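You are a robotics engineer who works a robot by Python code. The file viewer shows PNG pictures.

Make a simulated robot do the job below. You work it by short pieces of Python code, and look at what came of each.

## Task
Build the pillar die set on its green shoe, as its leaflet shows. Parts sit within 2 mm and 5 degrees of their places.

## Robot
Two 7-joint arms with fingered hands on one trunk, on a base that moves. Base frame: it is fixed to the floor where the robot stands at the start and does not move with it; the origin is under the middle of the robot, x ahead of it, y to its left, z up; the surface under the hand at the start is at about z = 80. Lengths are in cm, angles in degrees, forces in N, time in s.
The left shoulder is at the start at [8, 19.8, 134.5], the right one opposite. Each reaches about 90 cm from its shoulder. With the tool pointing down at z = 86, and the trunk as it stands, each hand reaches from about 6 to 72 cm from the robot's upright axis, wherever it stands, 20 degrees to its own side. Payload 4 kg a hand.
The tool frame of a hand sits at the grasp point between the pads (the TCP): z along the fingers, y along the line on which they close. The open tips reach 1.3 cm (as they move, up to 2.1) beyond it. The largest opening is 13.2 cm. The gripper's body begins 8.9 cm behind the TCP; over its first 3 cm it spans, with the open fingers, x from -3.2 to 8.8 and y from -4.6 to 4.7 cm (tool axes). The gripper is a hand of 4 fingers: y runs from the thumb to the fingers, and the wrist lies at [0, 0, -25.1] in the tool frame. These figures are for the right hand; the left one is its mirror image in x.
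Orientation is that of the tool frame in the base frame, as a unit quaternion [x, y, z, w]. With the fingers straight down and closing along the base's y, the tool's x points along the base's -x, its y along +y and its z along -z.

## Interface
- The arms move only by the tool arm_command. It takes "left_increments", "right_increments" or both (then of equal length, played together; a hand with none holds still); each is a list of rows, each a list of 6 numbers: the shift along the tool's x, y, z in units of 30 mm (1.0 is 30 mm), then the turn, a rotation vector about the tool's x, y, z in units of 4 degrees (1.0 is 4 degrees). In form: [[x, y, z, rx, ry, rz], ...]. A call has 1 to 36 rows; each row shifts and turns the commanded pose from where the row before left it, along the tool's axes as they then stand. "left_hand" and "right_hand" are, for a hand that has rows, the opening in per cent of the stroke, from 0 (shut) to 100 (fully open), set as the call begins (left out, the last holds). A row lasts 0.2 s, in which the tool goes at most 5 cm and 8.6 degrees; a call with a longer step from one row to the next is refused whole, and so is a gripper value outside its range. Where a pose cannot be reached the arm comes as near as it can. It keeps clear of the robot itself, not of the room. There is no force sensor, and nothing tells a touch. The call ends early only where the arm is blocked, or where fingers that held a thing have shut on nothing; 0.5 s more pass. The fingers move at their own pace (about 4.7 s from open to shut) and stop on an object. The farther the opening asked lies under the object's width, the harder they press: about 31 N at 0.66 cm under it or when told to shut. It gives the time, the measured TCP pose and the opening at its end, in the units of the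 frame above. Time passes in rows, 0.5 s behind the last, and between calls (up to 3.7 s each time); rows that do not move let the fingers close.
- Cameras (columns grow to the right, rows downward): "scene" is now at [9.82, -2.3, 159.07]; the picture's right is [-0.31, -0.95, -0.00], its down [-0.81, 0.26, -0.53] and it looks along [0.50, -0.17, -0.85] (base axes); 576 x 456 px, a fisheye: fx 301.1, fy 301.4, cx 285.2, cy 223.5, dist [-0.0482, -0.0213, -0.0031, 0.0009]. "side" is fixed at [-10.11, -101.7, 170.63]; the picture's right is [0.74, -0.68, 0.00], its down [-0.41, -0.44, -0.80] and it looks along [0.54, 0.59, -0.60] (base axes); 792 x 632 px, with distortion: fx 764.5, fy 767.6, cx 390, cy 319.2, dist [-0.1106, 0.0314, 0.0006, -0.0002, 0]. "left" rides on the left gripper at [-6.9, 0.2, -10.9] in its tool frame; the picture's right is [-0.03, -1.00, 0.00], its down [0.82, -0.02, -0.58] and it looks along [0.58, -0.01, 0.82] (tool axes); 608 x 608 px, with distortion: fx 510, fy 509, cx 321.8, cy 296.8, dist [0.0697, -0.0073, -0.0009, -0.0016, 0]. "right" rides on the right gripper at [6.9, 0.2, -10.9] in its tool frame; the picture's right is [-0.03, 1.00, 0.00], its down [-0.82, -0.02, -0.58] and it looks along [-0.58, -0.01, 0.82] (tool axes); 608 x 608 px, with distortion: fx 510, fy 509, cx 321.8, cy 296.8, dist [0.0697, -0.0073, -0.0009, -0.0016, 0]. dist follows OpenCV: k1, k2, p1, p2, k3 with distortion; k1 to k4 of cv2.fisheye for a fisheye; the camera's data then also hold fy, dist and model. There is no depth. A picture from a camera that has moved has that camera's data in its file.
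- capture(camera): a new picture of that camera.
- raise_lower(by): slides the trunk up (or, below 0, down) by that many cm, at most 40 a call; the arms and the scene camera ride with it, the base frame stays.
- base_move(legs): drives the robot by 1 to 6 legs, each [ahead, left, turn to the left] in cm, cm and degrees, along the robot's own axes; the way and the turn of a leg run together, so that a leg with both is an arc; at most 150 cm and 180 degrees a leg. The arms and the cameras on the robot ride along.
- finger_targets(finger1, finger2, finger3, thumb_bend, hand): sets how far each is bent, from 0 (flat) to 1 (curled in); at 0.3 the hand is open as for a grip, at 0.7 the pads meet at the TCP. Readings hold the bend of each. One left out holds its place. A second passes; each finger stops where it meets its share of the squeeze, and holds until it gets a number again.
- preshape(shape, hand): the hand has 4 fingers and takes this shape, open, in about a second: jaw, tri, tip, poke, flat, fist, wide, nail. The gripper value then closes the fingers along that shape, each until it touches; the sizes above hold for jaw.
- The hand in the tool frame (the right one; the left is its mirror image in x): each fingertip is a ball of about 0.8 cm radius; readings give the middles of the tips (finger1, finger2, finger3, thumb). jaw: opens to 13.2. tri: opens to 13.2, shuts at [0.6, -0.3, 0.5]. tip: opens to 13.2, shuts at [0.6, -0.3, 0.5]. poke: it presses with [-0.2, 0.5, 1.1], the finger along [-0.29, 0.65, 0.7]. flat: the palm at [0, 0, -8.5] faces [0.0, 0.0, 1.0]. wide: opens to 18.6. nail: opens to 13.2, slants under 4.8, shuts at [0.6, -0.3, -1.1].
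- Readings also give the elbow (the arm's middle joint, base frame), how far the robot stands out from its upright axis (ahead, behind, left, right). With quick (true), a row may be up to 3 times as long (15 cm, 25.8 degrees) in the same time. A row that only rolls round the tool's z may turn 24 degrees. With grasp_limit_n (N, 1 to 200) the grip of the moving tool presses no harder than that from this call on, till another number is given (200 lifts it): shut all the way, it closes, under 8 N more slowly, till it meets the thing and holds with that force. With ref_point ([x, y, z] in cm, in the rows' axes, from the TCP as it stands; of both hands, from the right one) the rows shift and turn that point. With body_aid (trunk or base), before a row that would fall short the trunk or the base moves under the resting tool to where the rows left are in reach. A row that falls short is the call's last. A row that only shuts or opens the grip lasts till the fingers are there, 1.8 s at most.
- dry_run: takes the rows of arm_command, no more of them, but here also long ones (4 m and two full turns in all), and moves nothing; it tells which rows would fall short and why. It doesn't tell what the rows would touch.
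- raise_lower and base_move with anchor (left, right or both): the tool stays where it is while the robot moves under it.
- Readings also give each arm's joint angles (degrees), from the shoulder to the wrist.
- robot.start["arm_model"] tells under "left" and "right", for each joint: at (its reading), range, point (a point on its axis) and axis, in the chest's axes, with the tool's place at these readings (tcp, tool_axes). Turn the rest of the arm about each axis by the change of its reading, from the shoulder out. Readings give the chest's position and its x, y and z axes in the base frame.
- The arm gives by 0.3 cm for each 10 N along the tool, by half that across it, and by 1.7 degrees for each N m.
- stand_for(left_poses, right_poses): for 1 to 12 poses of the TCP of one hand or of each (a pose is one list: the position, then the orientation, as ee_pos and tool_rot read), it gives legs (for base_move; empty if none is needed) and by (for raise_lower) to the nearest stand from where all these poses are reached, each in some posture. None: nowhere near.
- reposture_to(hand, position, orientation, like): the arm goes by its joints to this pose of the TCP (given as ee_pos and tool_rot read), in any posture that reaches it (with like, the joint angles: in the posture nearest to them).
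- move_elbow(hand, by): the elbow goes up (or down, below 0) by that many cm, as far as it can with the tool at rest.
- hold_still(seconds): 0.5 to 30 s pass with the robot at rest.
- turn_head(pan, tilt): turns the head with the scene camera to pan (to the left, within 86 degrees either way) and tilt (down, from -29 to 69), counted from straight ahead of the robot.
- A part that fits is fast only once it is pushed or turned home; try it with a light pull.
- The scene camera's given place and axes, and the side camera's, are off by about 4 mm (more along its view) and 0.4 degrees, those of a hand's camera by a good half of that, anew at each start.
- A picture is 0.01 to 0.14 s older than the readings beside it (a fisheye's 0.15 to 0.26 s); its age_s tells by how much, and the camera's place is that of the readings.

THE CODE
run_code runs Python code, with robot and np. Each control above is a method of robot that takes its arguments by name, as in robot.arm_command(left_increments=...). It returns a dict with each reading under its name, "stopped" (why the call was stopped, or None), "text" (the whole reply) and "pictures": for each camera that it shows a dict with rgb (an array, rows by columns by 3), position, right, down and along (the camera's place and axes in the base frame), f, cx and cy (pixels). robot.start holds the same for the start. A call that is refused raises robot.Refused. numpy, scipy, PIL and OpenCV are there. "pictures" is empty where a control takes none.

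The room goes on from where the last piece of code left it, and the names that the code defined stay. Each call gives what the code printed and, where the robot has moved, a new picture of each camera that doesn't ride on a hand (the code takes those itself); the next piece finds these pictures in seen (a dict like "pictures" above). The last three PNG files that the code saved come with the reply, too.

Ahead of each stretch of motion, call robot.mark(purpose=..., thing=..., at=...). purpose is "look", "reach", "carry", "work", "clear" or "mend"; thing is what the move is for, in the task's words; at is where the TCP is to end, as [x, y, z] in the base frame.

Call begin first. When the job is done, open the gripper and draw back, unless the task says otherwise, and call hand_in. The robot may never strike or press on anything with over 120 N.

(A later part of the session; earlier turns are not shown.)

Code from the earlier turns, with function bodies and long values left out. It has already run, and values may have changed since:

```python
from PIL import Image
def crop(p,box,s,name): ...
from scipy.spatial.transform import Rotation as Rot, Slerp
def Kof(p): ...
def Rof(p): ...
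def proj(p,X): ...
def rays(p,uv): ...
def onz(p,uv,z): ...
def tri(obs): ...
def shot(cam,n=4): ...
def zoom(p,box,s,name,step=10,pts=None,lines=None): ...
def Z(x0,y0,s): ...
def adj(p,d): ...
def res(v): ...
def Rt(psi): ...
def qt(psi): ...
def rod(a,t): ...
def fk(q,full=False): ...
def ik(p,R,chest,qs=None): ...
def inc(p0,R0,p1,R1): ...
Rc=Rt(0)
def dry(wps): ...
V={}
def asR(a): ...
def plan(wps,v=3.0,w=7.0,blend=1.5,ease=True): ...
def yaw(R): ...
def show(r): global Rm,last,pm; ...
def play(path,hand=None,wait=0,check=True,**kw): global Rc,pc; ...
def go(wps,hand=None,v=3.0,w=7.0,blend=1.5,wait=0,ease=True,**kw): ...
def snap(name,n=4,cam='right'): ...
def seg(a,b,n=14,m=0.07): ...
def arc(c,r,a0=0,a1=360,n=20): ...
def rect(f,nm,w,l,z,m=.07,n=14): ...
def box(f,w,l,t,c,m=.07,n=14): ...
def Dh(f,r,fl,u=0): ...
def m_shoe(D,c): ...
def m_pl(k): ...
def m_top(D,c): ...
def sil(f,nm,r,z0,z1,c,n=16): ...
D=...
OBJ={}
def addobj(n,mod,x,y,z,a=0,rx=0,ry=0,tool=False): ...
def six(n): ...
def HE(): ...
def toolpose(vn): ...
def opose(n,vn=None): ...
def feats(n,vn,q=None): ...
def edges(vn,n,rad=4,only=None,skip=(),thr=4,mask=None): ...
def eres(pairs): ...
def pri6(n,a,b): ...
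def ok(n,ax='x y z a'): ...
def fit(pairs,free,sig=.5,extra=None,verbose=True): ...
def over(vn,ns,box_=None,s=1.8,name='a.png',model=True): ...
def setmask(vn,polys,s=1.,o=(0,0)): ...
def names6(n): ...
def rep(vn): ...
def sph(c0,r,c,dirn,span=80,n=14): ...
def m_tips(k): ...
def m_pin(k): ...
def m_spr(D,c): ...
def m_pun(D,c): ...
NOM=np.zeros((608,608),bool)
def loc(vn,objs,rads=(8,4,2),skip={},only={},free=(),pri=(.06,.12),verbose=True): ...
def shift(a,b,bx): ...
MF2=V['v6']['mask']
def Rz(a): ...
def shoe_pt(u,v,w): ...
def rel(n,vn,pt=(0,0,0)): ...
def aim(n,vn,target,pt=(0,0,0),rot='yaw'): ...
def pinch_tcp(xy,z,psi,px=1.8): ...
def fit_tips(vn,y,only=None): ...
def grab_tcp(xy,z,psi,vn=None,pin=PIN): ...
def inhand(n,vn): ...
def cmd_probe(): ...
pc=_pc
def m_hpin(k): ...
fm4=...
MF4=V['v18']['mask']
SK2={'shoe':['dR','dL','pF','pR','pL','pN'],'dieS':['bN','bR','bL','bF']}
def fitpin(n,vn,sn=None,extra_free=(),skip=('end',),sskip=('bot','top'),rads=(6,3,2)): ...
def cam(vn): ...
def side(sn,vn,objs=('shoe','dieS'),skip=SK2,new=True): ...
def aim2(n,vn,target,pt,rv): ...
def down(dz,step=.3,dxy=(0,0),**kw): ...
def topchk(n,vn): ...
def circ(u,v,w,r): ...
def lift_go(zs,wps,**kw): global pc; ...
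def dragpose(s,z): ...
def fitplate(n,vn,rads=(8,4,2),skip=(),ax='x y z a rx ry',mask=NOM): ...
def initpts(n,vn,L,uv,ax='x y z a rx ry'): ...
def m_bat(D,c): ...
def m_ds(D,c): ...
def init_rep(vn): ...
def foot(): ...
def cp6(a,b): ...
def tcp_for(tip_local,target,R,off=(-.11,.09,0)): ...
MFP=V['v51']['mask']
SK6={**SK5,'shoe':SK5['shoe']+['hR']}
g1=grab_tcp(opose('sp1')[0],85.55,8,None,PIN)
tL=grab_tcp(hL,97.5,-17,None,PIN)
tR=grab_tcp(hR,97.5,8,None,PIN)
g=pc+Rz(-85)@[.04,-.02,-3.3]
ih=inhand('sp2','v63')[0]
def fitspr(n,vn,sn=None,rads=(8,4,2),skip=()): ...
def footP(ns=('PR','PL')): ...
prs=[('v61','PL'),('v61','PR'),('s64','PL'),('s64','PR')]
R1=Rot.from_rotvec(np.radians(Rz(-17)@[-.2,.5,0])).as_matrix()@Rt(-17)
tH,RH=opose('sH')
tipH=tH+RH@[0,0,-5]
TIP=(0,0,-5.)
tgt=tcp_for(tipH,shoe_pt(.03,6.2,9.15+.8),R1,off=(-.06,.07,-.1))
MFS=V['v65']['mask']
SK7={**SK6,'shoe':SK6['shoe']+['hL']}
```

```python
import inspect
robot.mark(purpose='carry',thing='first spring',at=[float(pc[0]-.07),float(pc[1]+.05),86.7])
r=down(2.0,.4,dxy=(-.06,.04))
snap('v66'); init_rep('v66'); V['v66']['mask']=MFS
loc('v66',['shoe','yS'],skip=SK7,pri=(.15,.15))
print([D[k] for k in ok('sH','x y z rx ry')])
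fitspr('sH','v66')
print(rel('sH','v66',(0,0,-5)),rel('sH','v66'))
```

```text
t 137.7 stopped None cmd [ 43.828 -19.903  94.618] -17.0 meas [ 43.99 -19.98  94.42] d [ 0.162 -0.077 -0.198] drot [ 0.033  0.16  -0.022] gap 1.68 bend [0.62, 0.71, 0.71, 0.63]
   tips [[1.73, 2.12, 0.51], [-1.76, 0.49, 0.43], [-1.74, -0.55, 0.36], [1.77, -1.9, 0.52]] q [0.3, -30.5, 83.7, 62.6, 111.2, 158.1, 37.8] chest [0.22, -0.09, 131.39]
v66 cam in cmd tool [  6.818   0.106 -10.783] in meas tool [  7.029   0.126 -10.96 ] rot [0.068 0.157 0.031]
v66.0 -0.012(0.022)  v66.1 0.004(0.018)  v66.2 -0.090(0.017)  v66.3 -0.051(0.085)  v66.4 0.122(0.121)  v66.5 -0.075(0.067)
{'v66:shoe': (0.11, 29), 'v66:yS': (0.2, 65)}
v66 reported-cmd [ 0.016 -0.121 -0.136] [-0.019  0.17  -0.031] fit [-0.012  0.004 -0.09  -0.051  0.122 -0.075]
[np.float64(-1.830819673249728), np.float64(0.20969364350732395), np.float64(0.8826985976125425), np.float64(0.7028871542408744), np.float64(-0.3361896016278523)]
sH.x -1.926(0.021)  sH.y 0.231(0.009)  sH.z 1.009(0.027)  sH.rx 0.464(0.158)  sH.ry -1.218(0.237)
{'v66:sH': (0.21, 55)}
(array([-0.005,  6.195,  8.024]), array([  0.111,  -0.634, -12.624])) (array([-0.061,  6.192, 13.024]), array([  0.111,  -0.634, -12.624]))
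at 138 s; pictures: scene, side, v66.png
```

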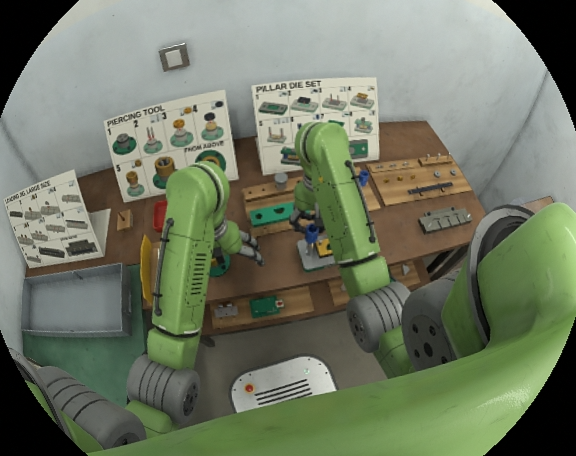

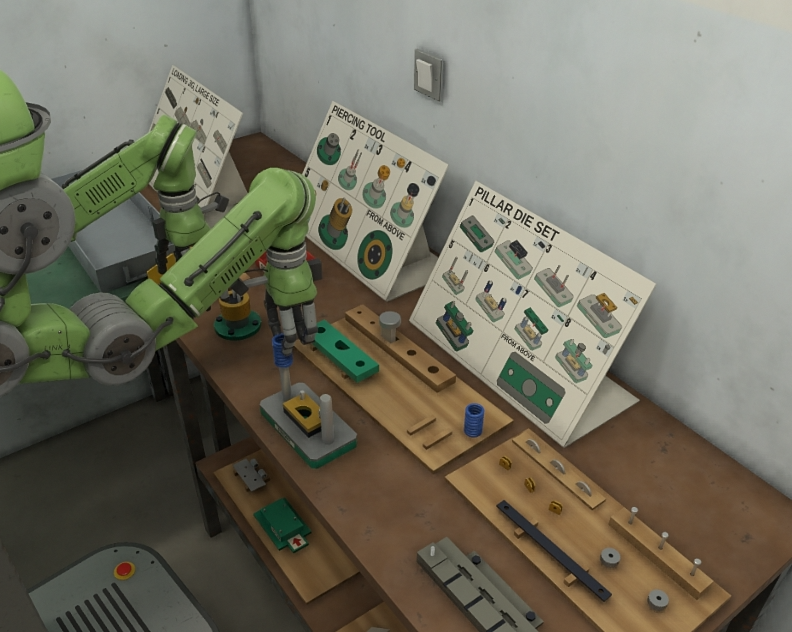

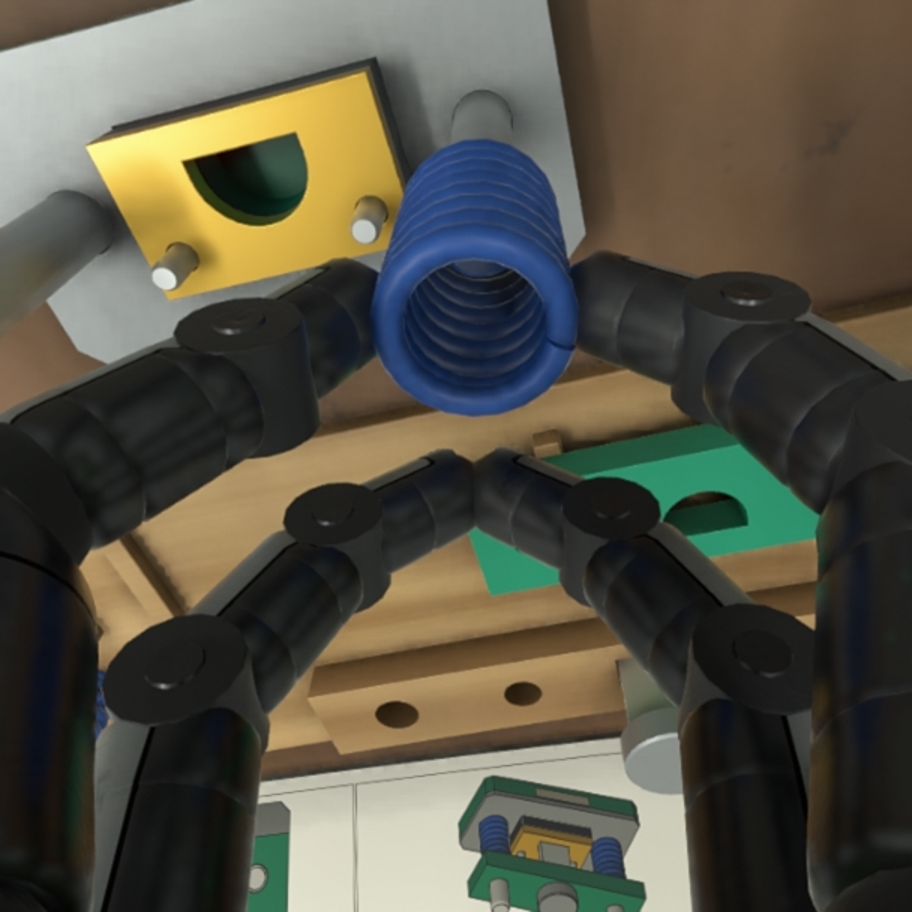

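```python
a=V['v65']['rgb'][60:330,200:440]; b=V['v66']['rgb'][60:330,200:440]
d=np.clip(128+3*(a.astype(int)-b),0,255).astype(np.uint8)
Image.fromarray(np.hstack([a,b,d])).resize((1440,540),Image.BICUBIC).save('a.png')
```

```text
at 138 s; pictures: a.png
```

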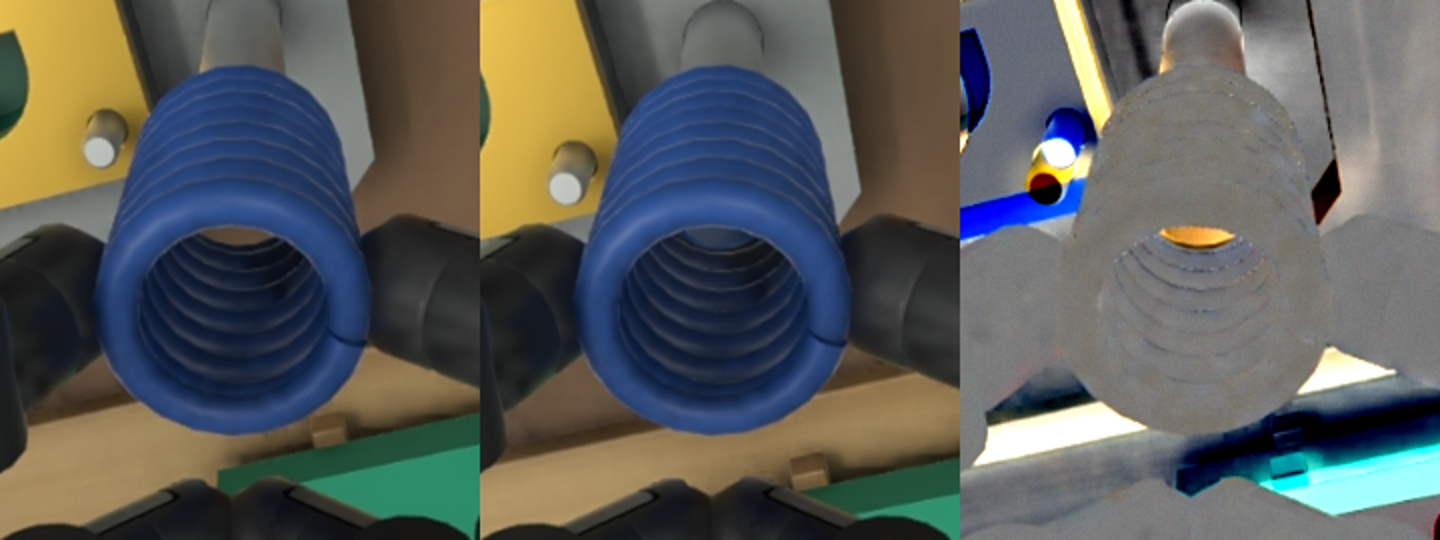

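```python
p0=pc.copy()
r=play([(p0+[0,0,-z],Rc) for z in (.5,1.3,2.3,3.3,4.3,5.3,6.2,6.9,7.4,7.7,7.85)])
snap('v67'); init_rep('v67'); V['v67']['mask']=MFS
loc('v67',['shoe','yS'],skip=SK7,pri=(.15,.15))
print(rel('sH','v67',(0,0,-5)),rel('sH','v67'))
a=V['v66']['rgb'][60:330,200:440]; b=V['v67']['rgb'][60:330,200:440]
d=np.clip(128+3*(a.astype(int)-b),0,255).astype(np.uint8)
Image.fromarray(np.hstack([a,b,d])).resize((1440,540),Image.BICUBIC).save('a.png')
print(rel('dL',None),rel('dR',None),g1,tR)
```

```text
t 140.1 stopped None cmd [ 43.828 -19.903  86.768] -17.0 meas [ 43.88 -19.95  86.63] d [ 0.052 -0.047 -0.138] drot [-0.    -0.066  0.092] gap 1.67 bend [0.62, 0.71, 0.71, 0.63]
   tips [[1.77, 2.19, 0.45], [-1.76, 0.49, 0.43], [-1.74, -0.55, 0.36], [1.87, -1.79, 0.53]] q [0.2, -28.3, 69.2, 66.8, 127.2, 138.3, 54.1] chest [0.18, 0.14, 131.19]
v67 cam in cmd tool [  6.91    0.13  -10.832] in meas tool [  6.962   0.174 -10.978] rot [ 0.129 -0.178  0.037]
v67.0 -0.102(0.009)  v67.1 -0.006(0.010)  v67.2 -0.088(0.015)  v67.3 -0.191(0.121)  v67.4 0.084(0.112)  v67.5 0.003(0.086)
{'v67:shoe': (0.12, 18), 'v67:yS': (0.44, 33)}
v67 reported-cmd [-0.006 -0.102 -0.045] [-0.176 -0.133 -0.036] fit [-0.102 -0.006 -0.088 -0.191  0.084  0.003]
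(array([-0.091,  6.166,  0.174]), array([ -0.019,  -0.696, -12.545])) (array([-0.151,  6.174,  5.173]), array([ -0.019,  -0.696, -12.545]))
(array([1.076, 2.782, 3.454]), array([ 0.122, -0.333,  4.451])) (array([ 1.102, -2.784,  3.446]), array([-0.138, -0.042,  4.451])) [ 62.581 -44.85   85.55 ] [ 42.999 -31.311  97.5  ]
at 140 s; pictures: scene, side, v67.png, a.png
```

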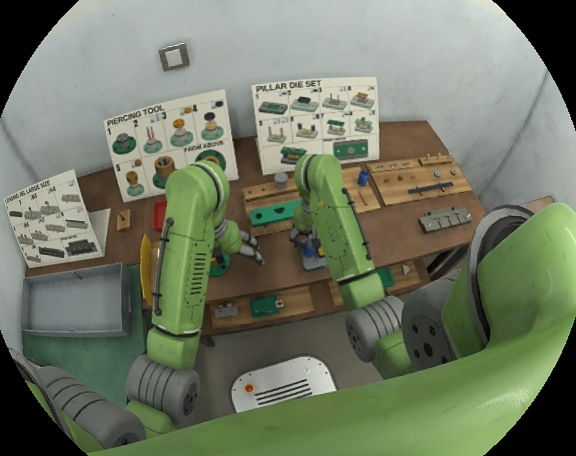

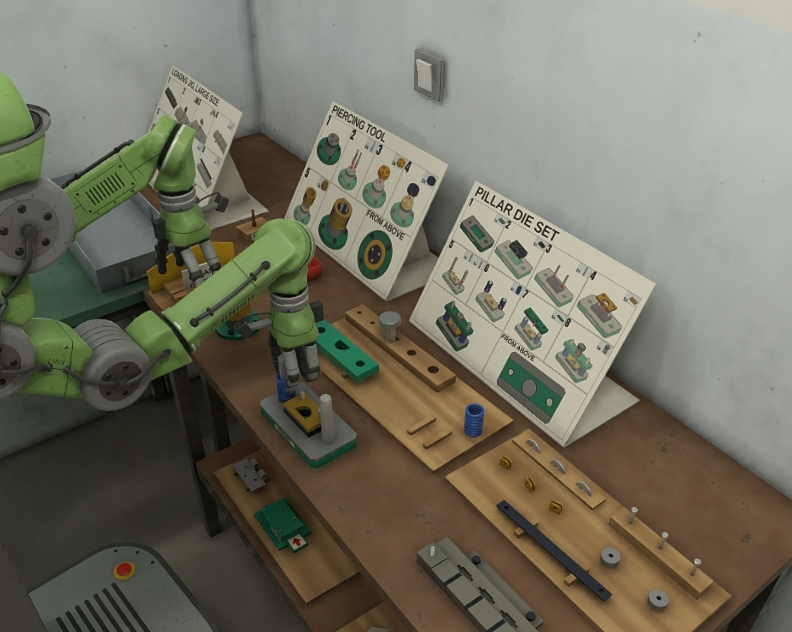

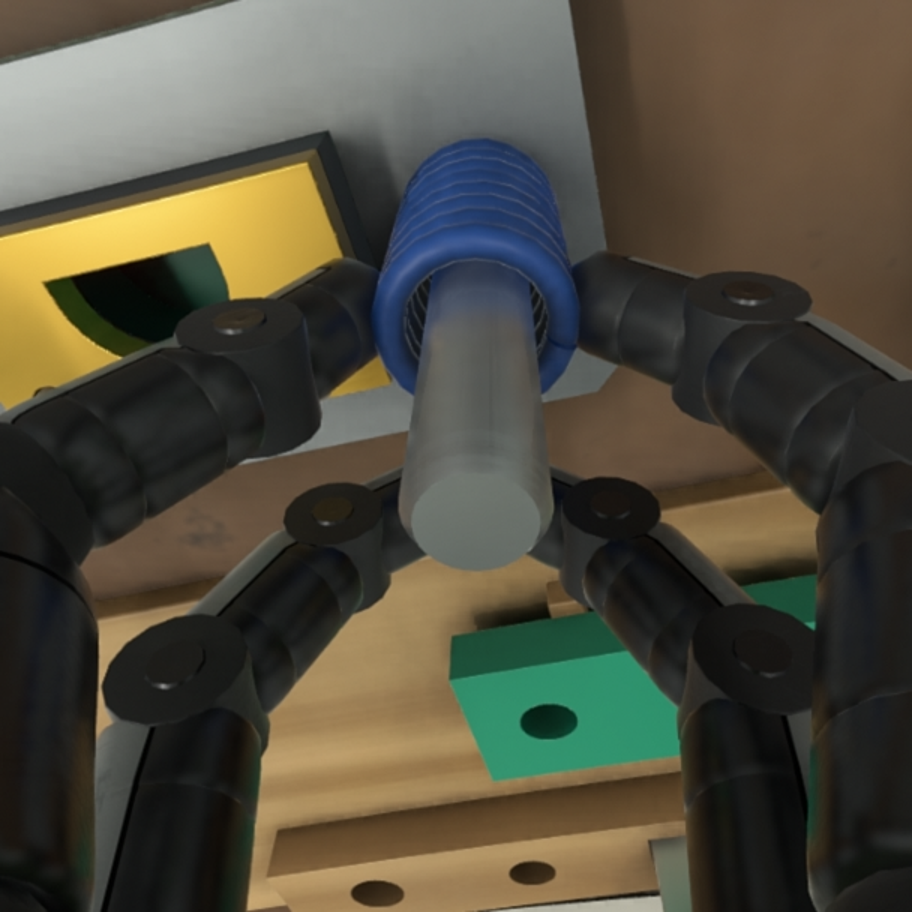

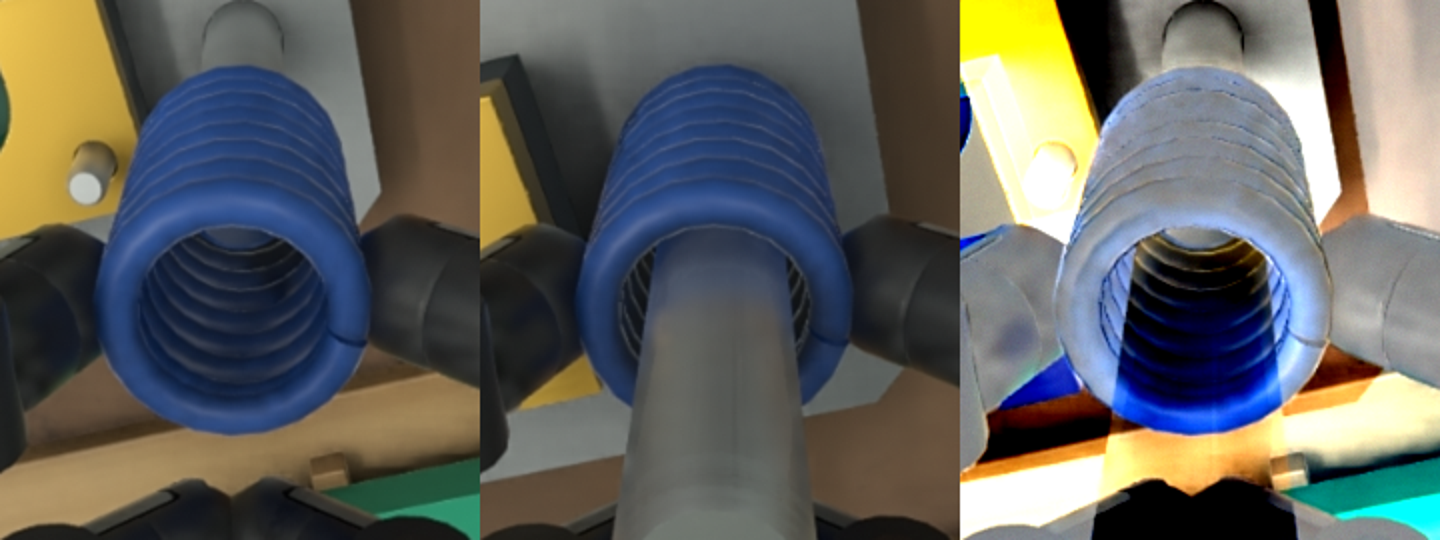

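```python
r=down(.15,.15,dxy=(.06,.02))
robot.mark(purpose='clear',thing='first spring',at=[float(pc[0]),float(pc[1]),94.5])
r=play([],hand=33,wait=1)
snap('v68'); cp6('v67','v68')
print(last['right_fingertips'])
```

```text
t 140.6 stopped None cmd [ 43.889 -19.888  86.618] -17.0 meas [ 43.93 -19.96  86.58] d [ 0.041 -0.072 -0.038] drot [-0.    -0.066  0.092] gap 1.67 bend [0.62, 0.71, 0.71, 0.63]
   tips [[1.77, 2.19, 0.45], [-1.76, 0.49, 0.43], [-1.74, -0.55, 0.36], [1.87, -1.79, 0.53]] q [0.3, -28.0, 69.0, 66.6, 127.3, 138.1, 54.1] chest [0.07, 0.02, 131.25]
t 142.0 stopped None cmd [ 43.889 -19.888  86.618] -17.0 meas [ 44.01 -19.94  86.48] d [ 0.121 -0.052 -0.138] drot [-0.    -0.066  0.092] gap 4.45 bend [0.56, 0.57, 0.57, 0.56]
   tips [[1.76, 3.04, 0.51], [-1.81, 2.91, 0.49], [-1.8, -2.93, 0.52], [1.82, -3.0, 0.51]] q [0.3, -28.0, 68.8, 66.7, 127.4, 137.9, 54.3] chest [0.11, -0.16, 131.15]
v68 cam in cmd tool [  6.916   0.112 -10.852] in meas tool [  7.036   0.141 -10.997] rot [ 0.12  -0.164  0.132]
[[1.76, 3.04, 0.51], [-1.81, 2.91, 0.49], [-1.8, -2.93, 0.52], [1.82, -3.0, 0.51]]
at 142 s; pictures: scene, side, v68.png
```

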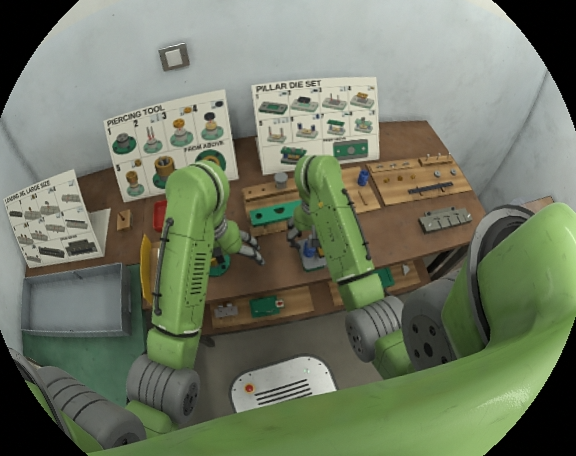

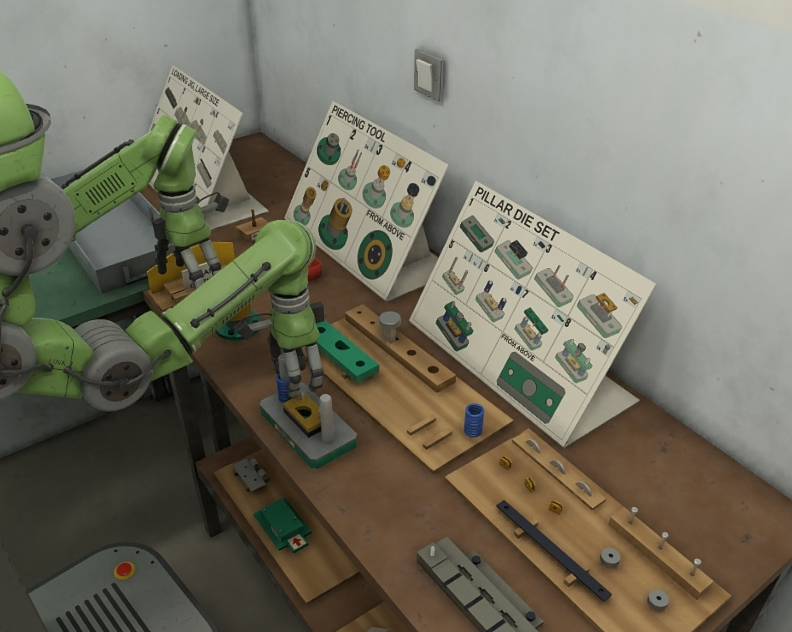

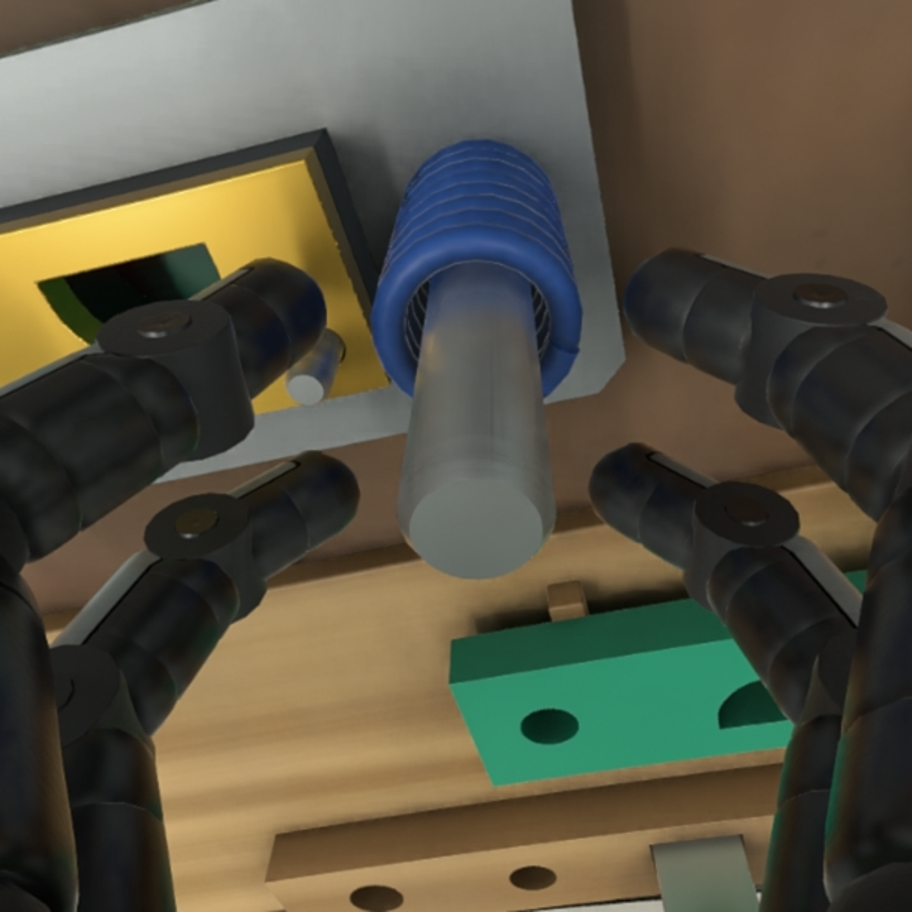

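```python
robot.mark(purpose='reach',thing='second spring',at=[float(x) for x in g1])
p0=pc.copy()
r=go([(np.r_[p0[:2],94.6],Rc),(np.r_[p0[:2]+[9,-8],94.6],-8),(g1+[0,0,5.5],8),(g1+[0,0,2.6],8)],blend=1.2)
snap('v69'); init_rep('v69')
print([D[k] for k in ok('sp1','x y z')],OBJ['sp1'])
over('v69',['sp1'],None,1.5,'a.png')
```

```text
t 146.2 stopped None cmd [ 62.581 -44.85   88.15 ] 8.0 meas [ 62.5  -45.08  87.98] d [-0.081 -0.23  -0.17 ] drot [ 0.     0.    -0.433] gap 4.45 bend [0.57, 0.57, 0.57, 0.57]
   tips [[1.85, 3.07, 0.48], [-1.8, 3.01, 0.5], [-1.78, -3.03, 0.55], [1.83, -2.92, 0.47]] q [24.9, 47.4, 22.8, 19.4, 145.3, 108.6, 22.7] chest [0.34, -0.22, 130.83]
v69 cam in cmd tool [  6.915   0.023 -10.72 ] in meas tool [  6.805   0.188 -10.89 ] rot [ 0.04  -0.136  0.494]
[np.float64(60.73485770885448), np.float64(-45.00847228209911), np.float64(86.43144192123681)] ('spr', False)
at 146 s; pictures: scene, side, v69.png, a.png
```

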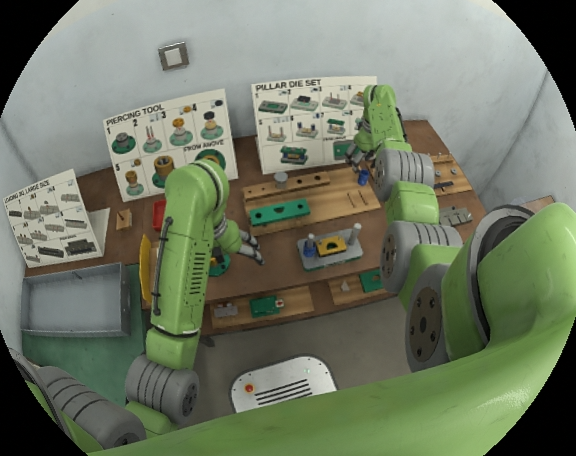

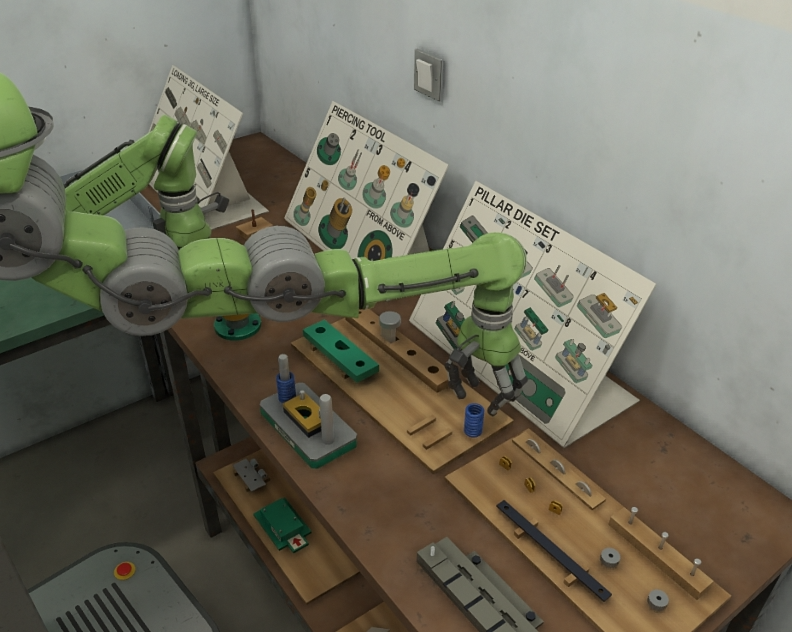

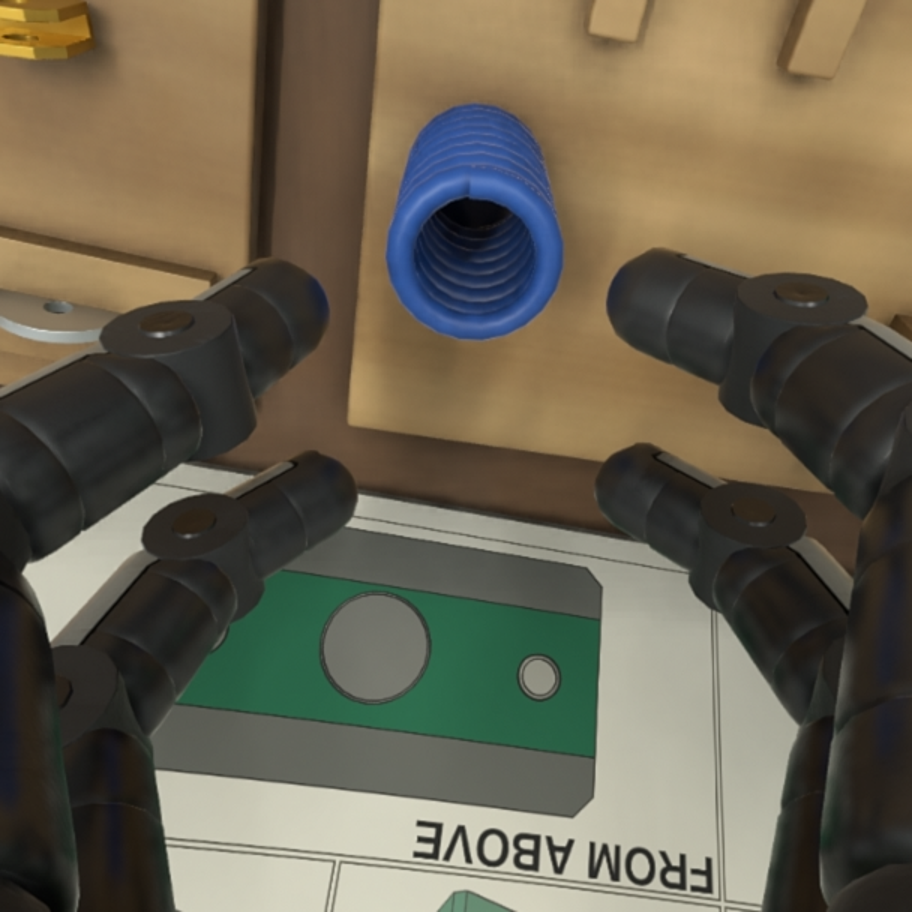

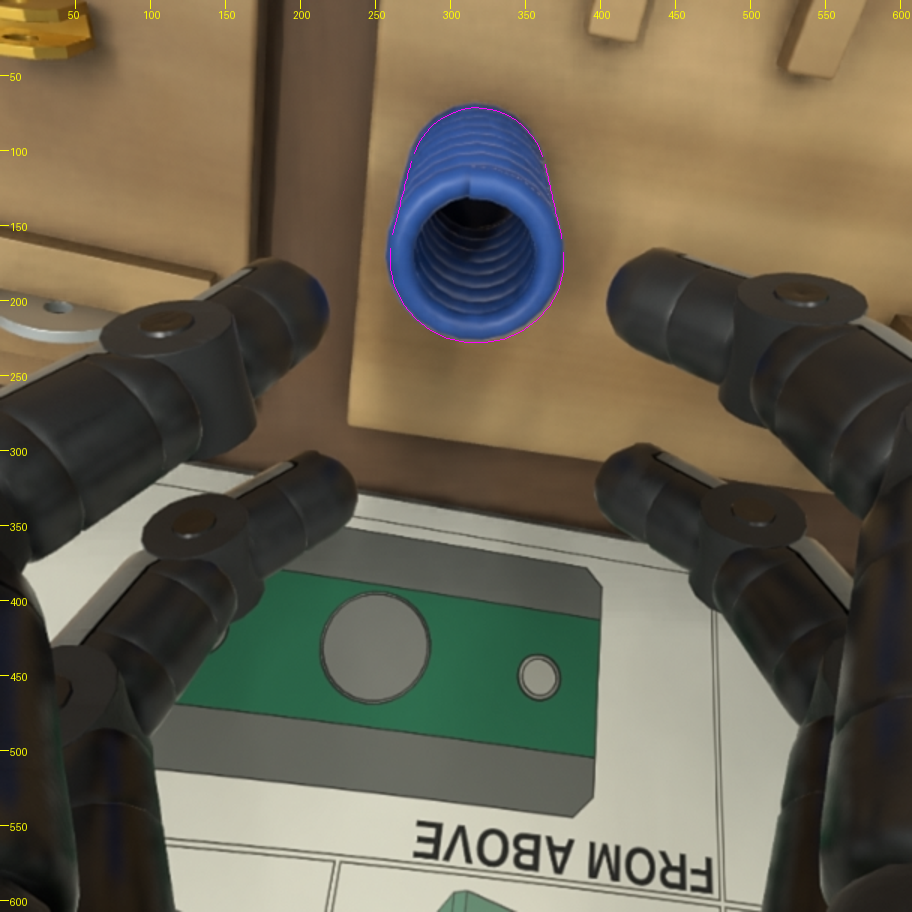

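```python
for rad in (6,3,2):
    edges('v69','sp1',rad,mask=NOM,thr=3); fit([('v69','sp1')],ok('sp1','x y'),sig=max(.6,rad/4),verbose=rad==2)
print(inhand('sp1','v69'))
sv={k:D[k] for k in ok('sp1','x y z')}
fit([('v69','sp1')],ok('sp1','x y z'),sig=.6)
print(inhand('sp1','v69')[0])
print(six('v69'))
# first spring as it stands
addobj('sL','spr',*shoe_pt(0,6.2,5.0))
V['v68']['mask']=MF2 if 'MF2' in globals() else NOM
Image.fromarray(np.hstack([V['v68']['rgb']//2+m[...,None].astype(np.uint8)*100 for m in (MF2,MF4)])).save('a.png')
```

```text
sp1.x 60.658(0.005)  sp1.y -45.058(0.003)
{'v69:sp1': (0.35, 80)}
(array([-1.876,  0.198, -1.604]), array([[ 0.991,  0.131,  0.   ],
       [-0.131,  0.991,  0.001],
       [-0.   , -0.001,  1.   ]]))
sp1.x 60.641(0.007)  sp1.y -45.058(0.003)  sp1.z 86.484(0.020)
{'v69:sp1': (0.28, 80)}
[-1.893  0.2   -1.552]
[-0.037 -0.161 -0.113  0.059 -0.02  -0.494]
at 146 s; pictures: a.png
```

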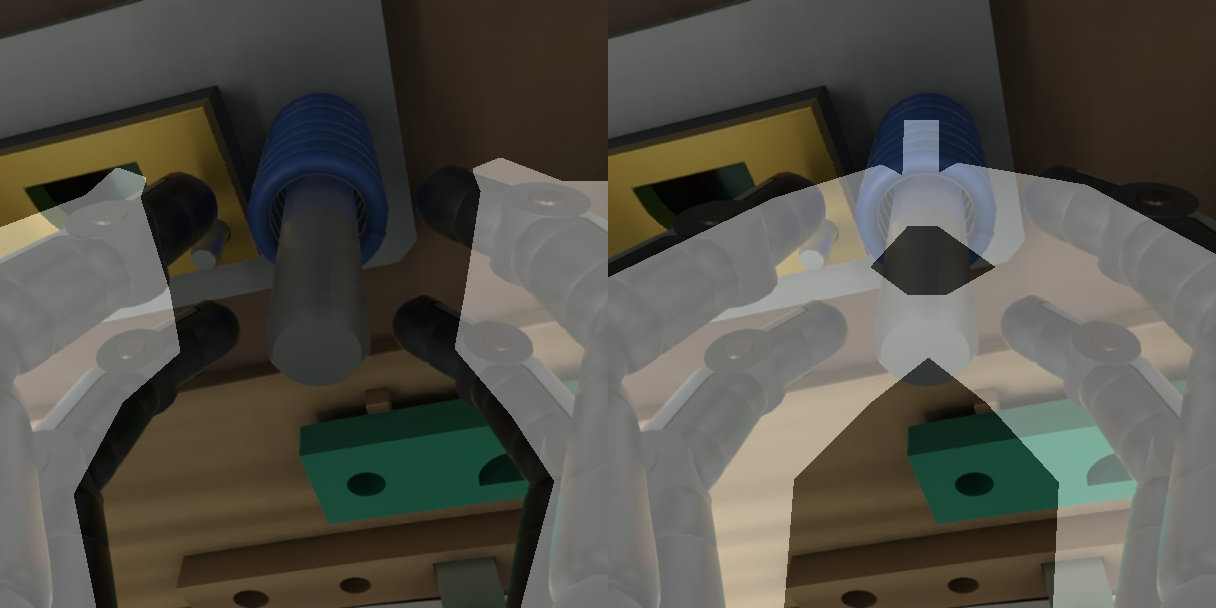

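```python
p0=pc.copy()
r=play([(p0+[0,0,-z],Rc) for z in (.6,1.5,2.2,2.52)])
r=play([],hand=0,wait=1,grasp_limit_n=14)
if abs(last['right_fingertips'][1][1])>.7: r=play([],wait=2)
snap('v70'); init_rep('v70')
addobj('sH2','spr',-1.87,.2,.93,tool=True)
fitspr('sH2','v70')
a=V['v66']['rgb'][60:330,200:440]; b=V['v70']['rgb'][60:330,200:440]
d=np.clip(128+3*(a.astype(int)-b),0,255).astype(np.uint8)
Image.fromarray(np.hstack([a,b,d])).resize((1440,540),Image.BICUBIC).save('a.png')
```

```text
t 147.3 stopped None cmd [ 62.581 -44.85   85.63 ] 8.0 meas [ 62.7  -45.12  85.43] d [ 0.119 -0.27  -0.2  ] drot [0.229 0.016 0.024] gap 4.45 bend [0.57, 0.57, 0.57, 0.57]
   tips [[1.85, 3.07, 0.48], [-1.8, 3.01, 0.5], [-1.78, -3.03, 0.55], [1.83, -2.92, 0.47]] q [24.9, 50.7, 15.9, 19.0, 147.8, 103.4, 24.8] chest [0.34, -0.22, 130.83]
t 150.0 stopped None cmd [ 62.581 -44.85   85.63 ] 8.0 meas [ 62.64 -45.14  85.54] d [ 0.059 -0.29  -0.09 ] drot [ 0.237 -0.098  0.024] gap 1.57 bend [0.63, 0.71, 0.71, 0.62]
   tips [[1.78, 2.02, 0.46], [-1.81, 0.42, 0.54], [-1.84, -0.48, 0.52], [1.84, -1.97, 0.46]] q [24.8, 50.7, 15.8, 19.0, 147.9, 103.2, 24.9] chest [0.34, -0.21, 130.83]
v70 cam in cmd tool [  6.925   0.165 -10.77 ] in meas tool [  6.919   0.506 -10.874] rot [-0.139  0.052 -0.069]
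sH2.x -1.980(0.021)  sH2.y 0.105(0.009)  sH2.z 0.949(0.027)  sH2.rx -0.030(0.152)  sH2.ry -0.506(0.230)
{'v70:sH2': (0.17, 56)}
at 150 s; pictures: scene, side, v70.png, a.png
```

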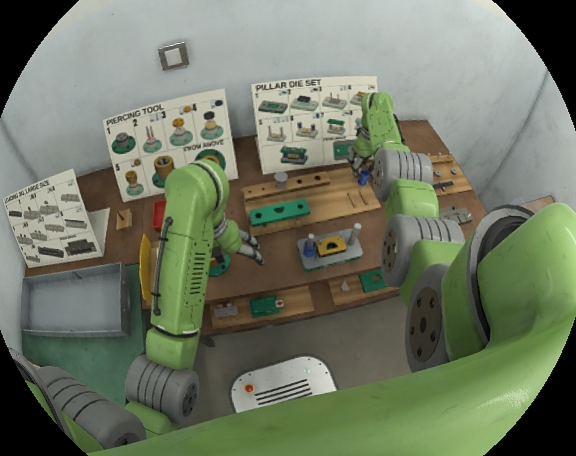

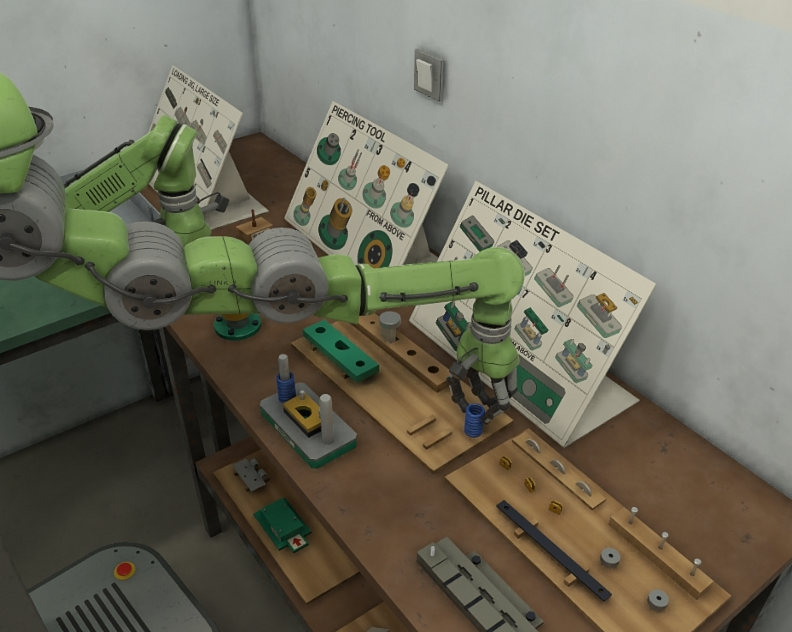

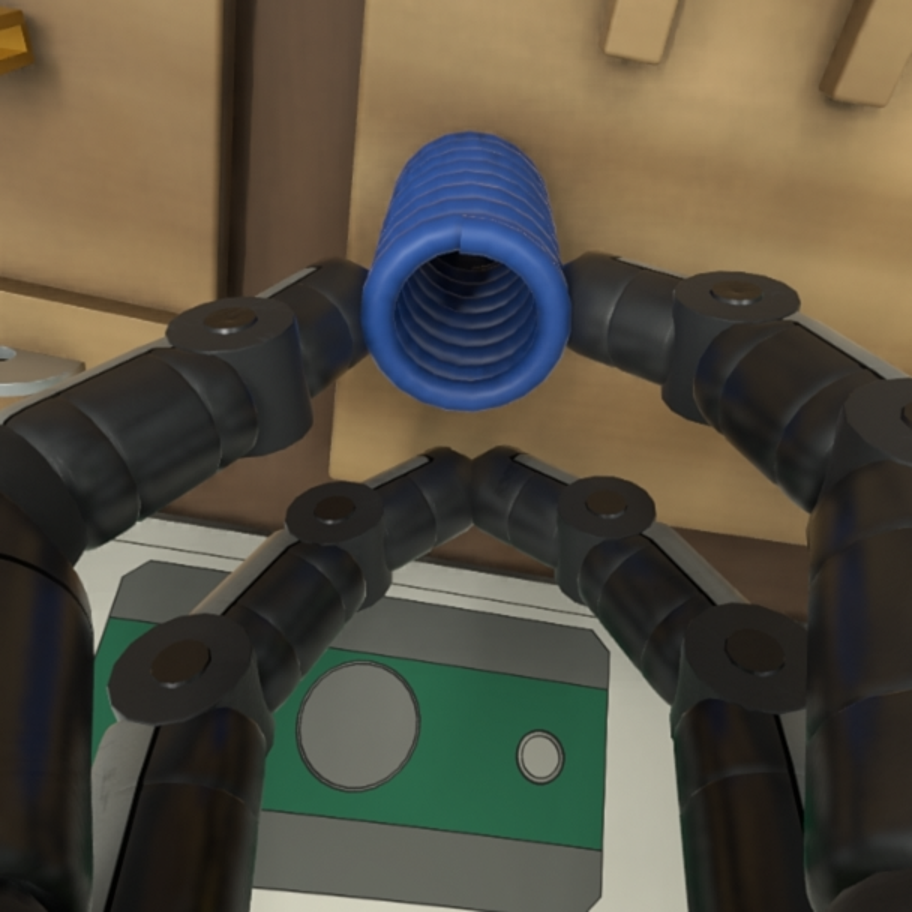

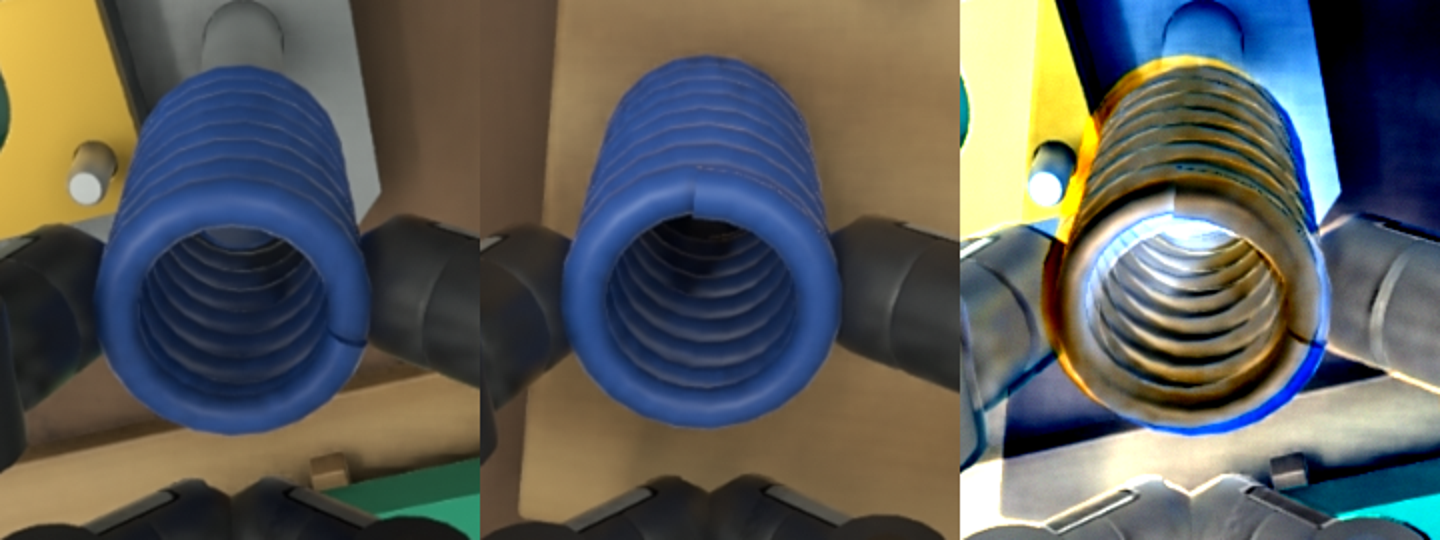

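```python
print(six('v64'),six('v65'),six('v66'))
tg=tcp_for(np.array([-1.94,.10,-4.08]),shoe_pt(-.035,-6.24,9.85),Rt(8),off=(-.05,.03,-.09)); print(tg)
wps=[(pc+[-1,.7,7],8),(tg+[6,-4,.5],8),(tg+[0,0,.3],8)]
print(dry(wps+[(tg-[0,0,9.8],8)]))
robot.mark(purpose='carry',thing='second spring',at=[float(tg[0]),float(tg[1]),86.6])
r=lift_go([.4,1.2],wps,blend=2)
snap('v71'); init_rep('v71'); V['v71']['mask']=MFS
loc('v71',['shoe','yS'],skip=SK7,pri=(.15,.15))
side('s71','v71',('shoe','yS'),SK7)
fitspr('sH2','v71')
print(rel('sH2','v71',(0,0,-5)),rel('sH2','v71'))
fitspr('sH2','v71','s71')
print(rel('sH2','v71',(0,0,-5)),rel('sH2','v71'))
over('v71',['shoe','yS','sH2','PR'],(100,0,608,340),1.8,'a.png')
```

```text
[0. 0. 0. 0. 0. 0.] [-0.005 -0.001 -0.066 -0.055  0.094 -0.403] [-0.012  0.004 -0.09  -0.051  0.122 -0.075]
[ 43.1   -31.366  96.553]
every row is in reach
t 153.4 stopped None cmd [ 43.1   -31.366  96.853] 8.0 meas [ 43.19 -31.43  96.81] d [ 0.09  -0.064 -0.043] drot [ 0.237 -0.098  0.024] gap 1.57 bend [0.63, 0.71, 0.71, 0.62]
   tips [[1.78, 2.02, 0.46], [-1.81, 0.42, 0.54], [-1.84, -0.48, 0.52], [1.84, -1.97, 0.46]] q [18.5, -31.4, 94.4, 52.7, 113.3, 155.8, -3.2] chest [0.15, -0.03, 130.85]
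v71 cam in cmd tool [  6.796   0.002 -10.827] in meas tool [  6.851   0.123 -10.885] rot [-0.02  -0.03   0.111]
v71.0 -0.003(0.031)  v71.1 -0.099(0.024)  v71.2 -0.046(0.020)  v71.3 0.135(0.098)  v71.4 -0.097(0.136)  v71.5 0.021(0.084)
{'v71:shoe': (0.18, 15), 'v71:yS': (0.16, 79)}
v71 reported-cmd [ 0.137 -0.191 -0.069] [ 0.024 -0.027 -0.111] fit [-0.003 -0.099 -0.046  0.135 -0.097  0.021]
s71.u -0.085(0.043)  s71.v -0.063(0.033)
{'s71:shoe': (0.12, 77), 's71:yS': (0.15, 76)}
sH2.x -2.013(0.019)  sH2.y 0.105(0.009)  sH2.z 0.982(0.025)  sH2.rx 0.123(0.152)  sH2.ry -1.204(0.214)
{'v71:sH2': (0.23, 57)}
(array([ 0.056, -6.334, 10.253]), array([ 0.387, -1.287, 12.47 ])) (array([-0.052, -6.379, 15.252]), array([ 0.387, -1.287, 12.47 ]))
sH2.x -1.981(0.016)  sH2.y 0.098(0.009)  sH2.z 0.940(0.020)  sH2.rx 0.188(0.151)  sH2.ry -0.908(0.186)
{'v71:sH2': (0.24, 57), 's71:sH2': (0.3, 77)}
(array([ 0.063, -6.333, 10.211]), array([ 0.418, -0.985, 12.471])) (array([-0.019, -6.378, 15.21 ]), array([ 0.418, -0.985, 12.471]))
at 153 s; pictures: scene, side, v71.png, a.png
```

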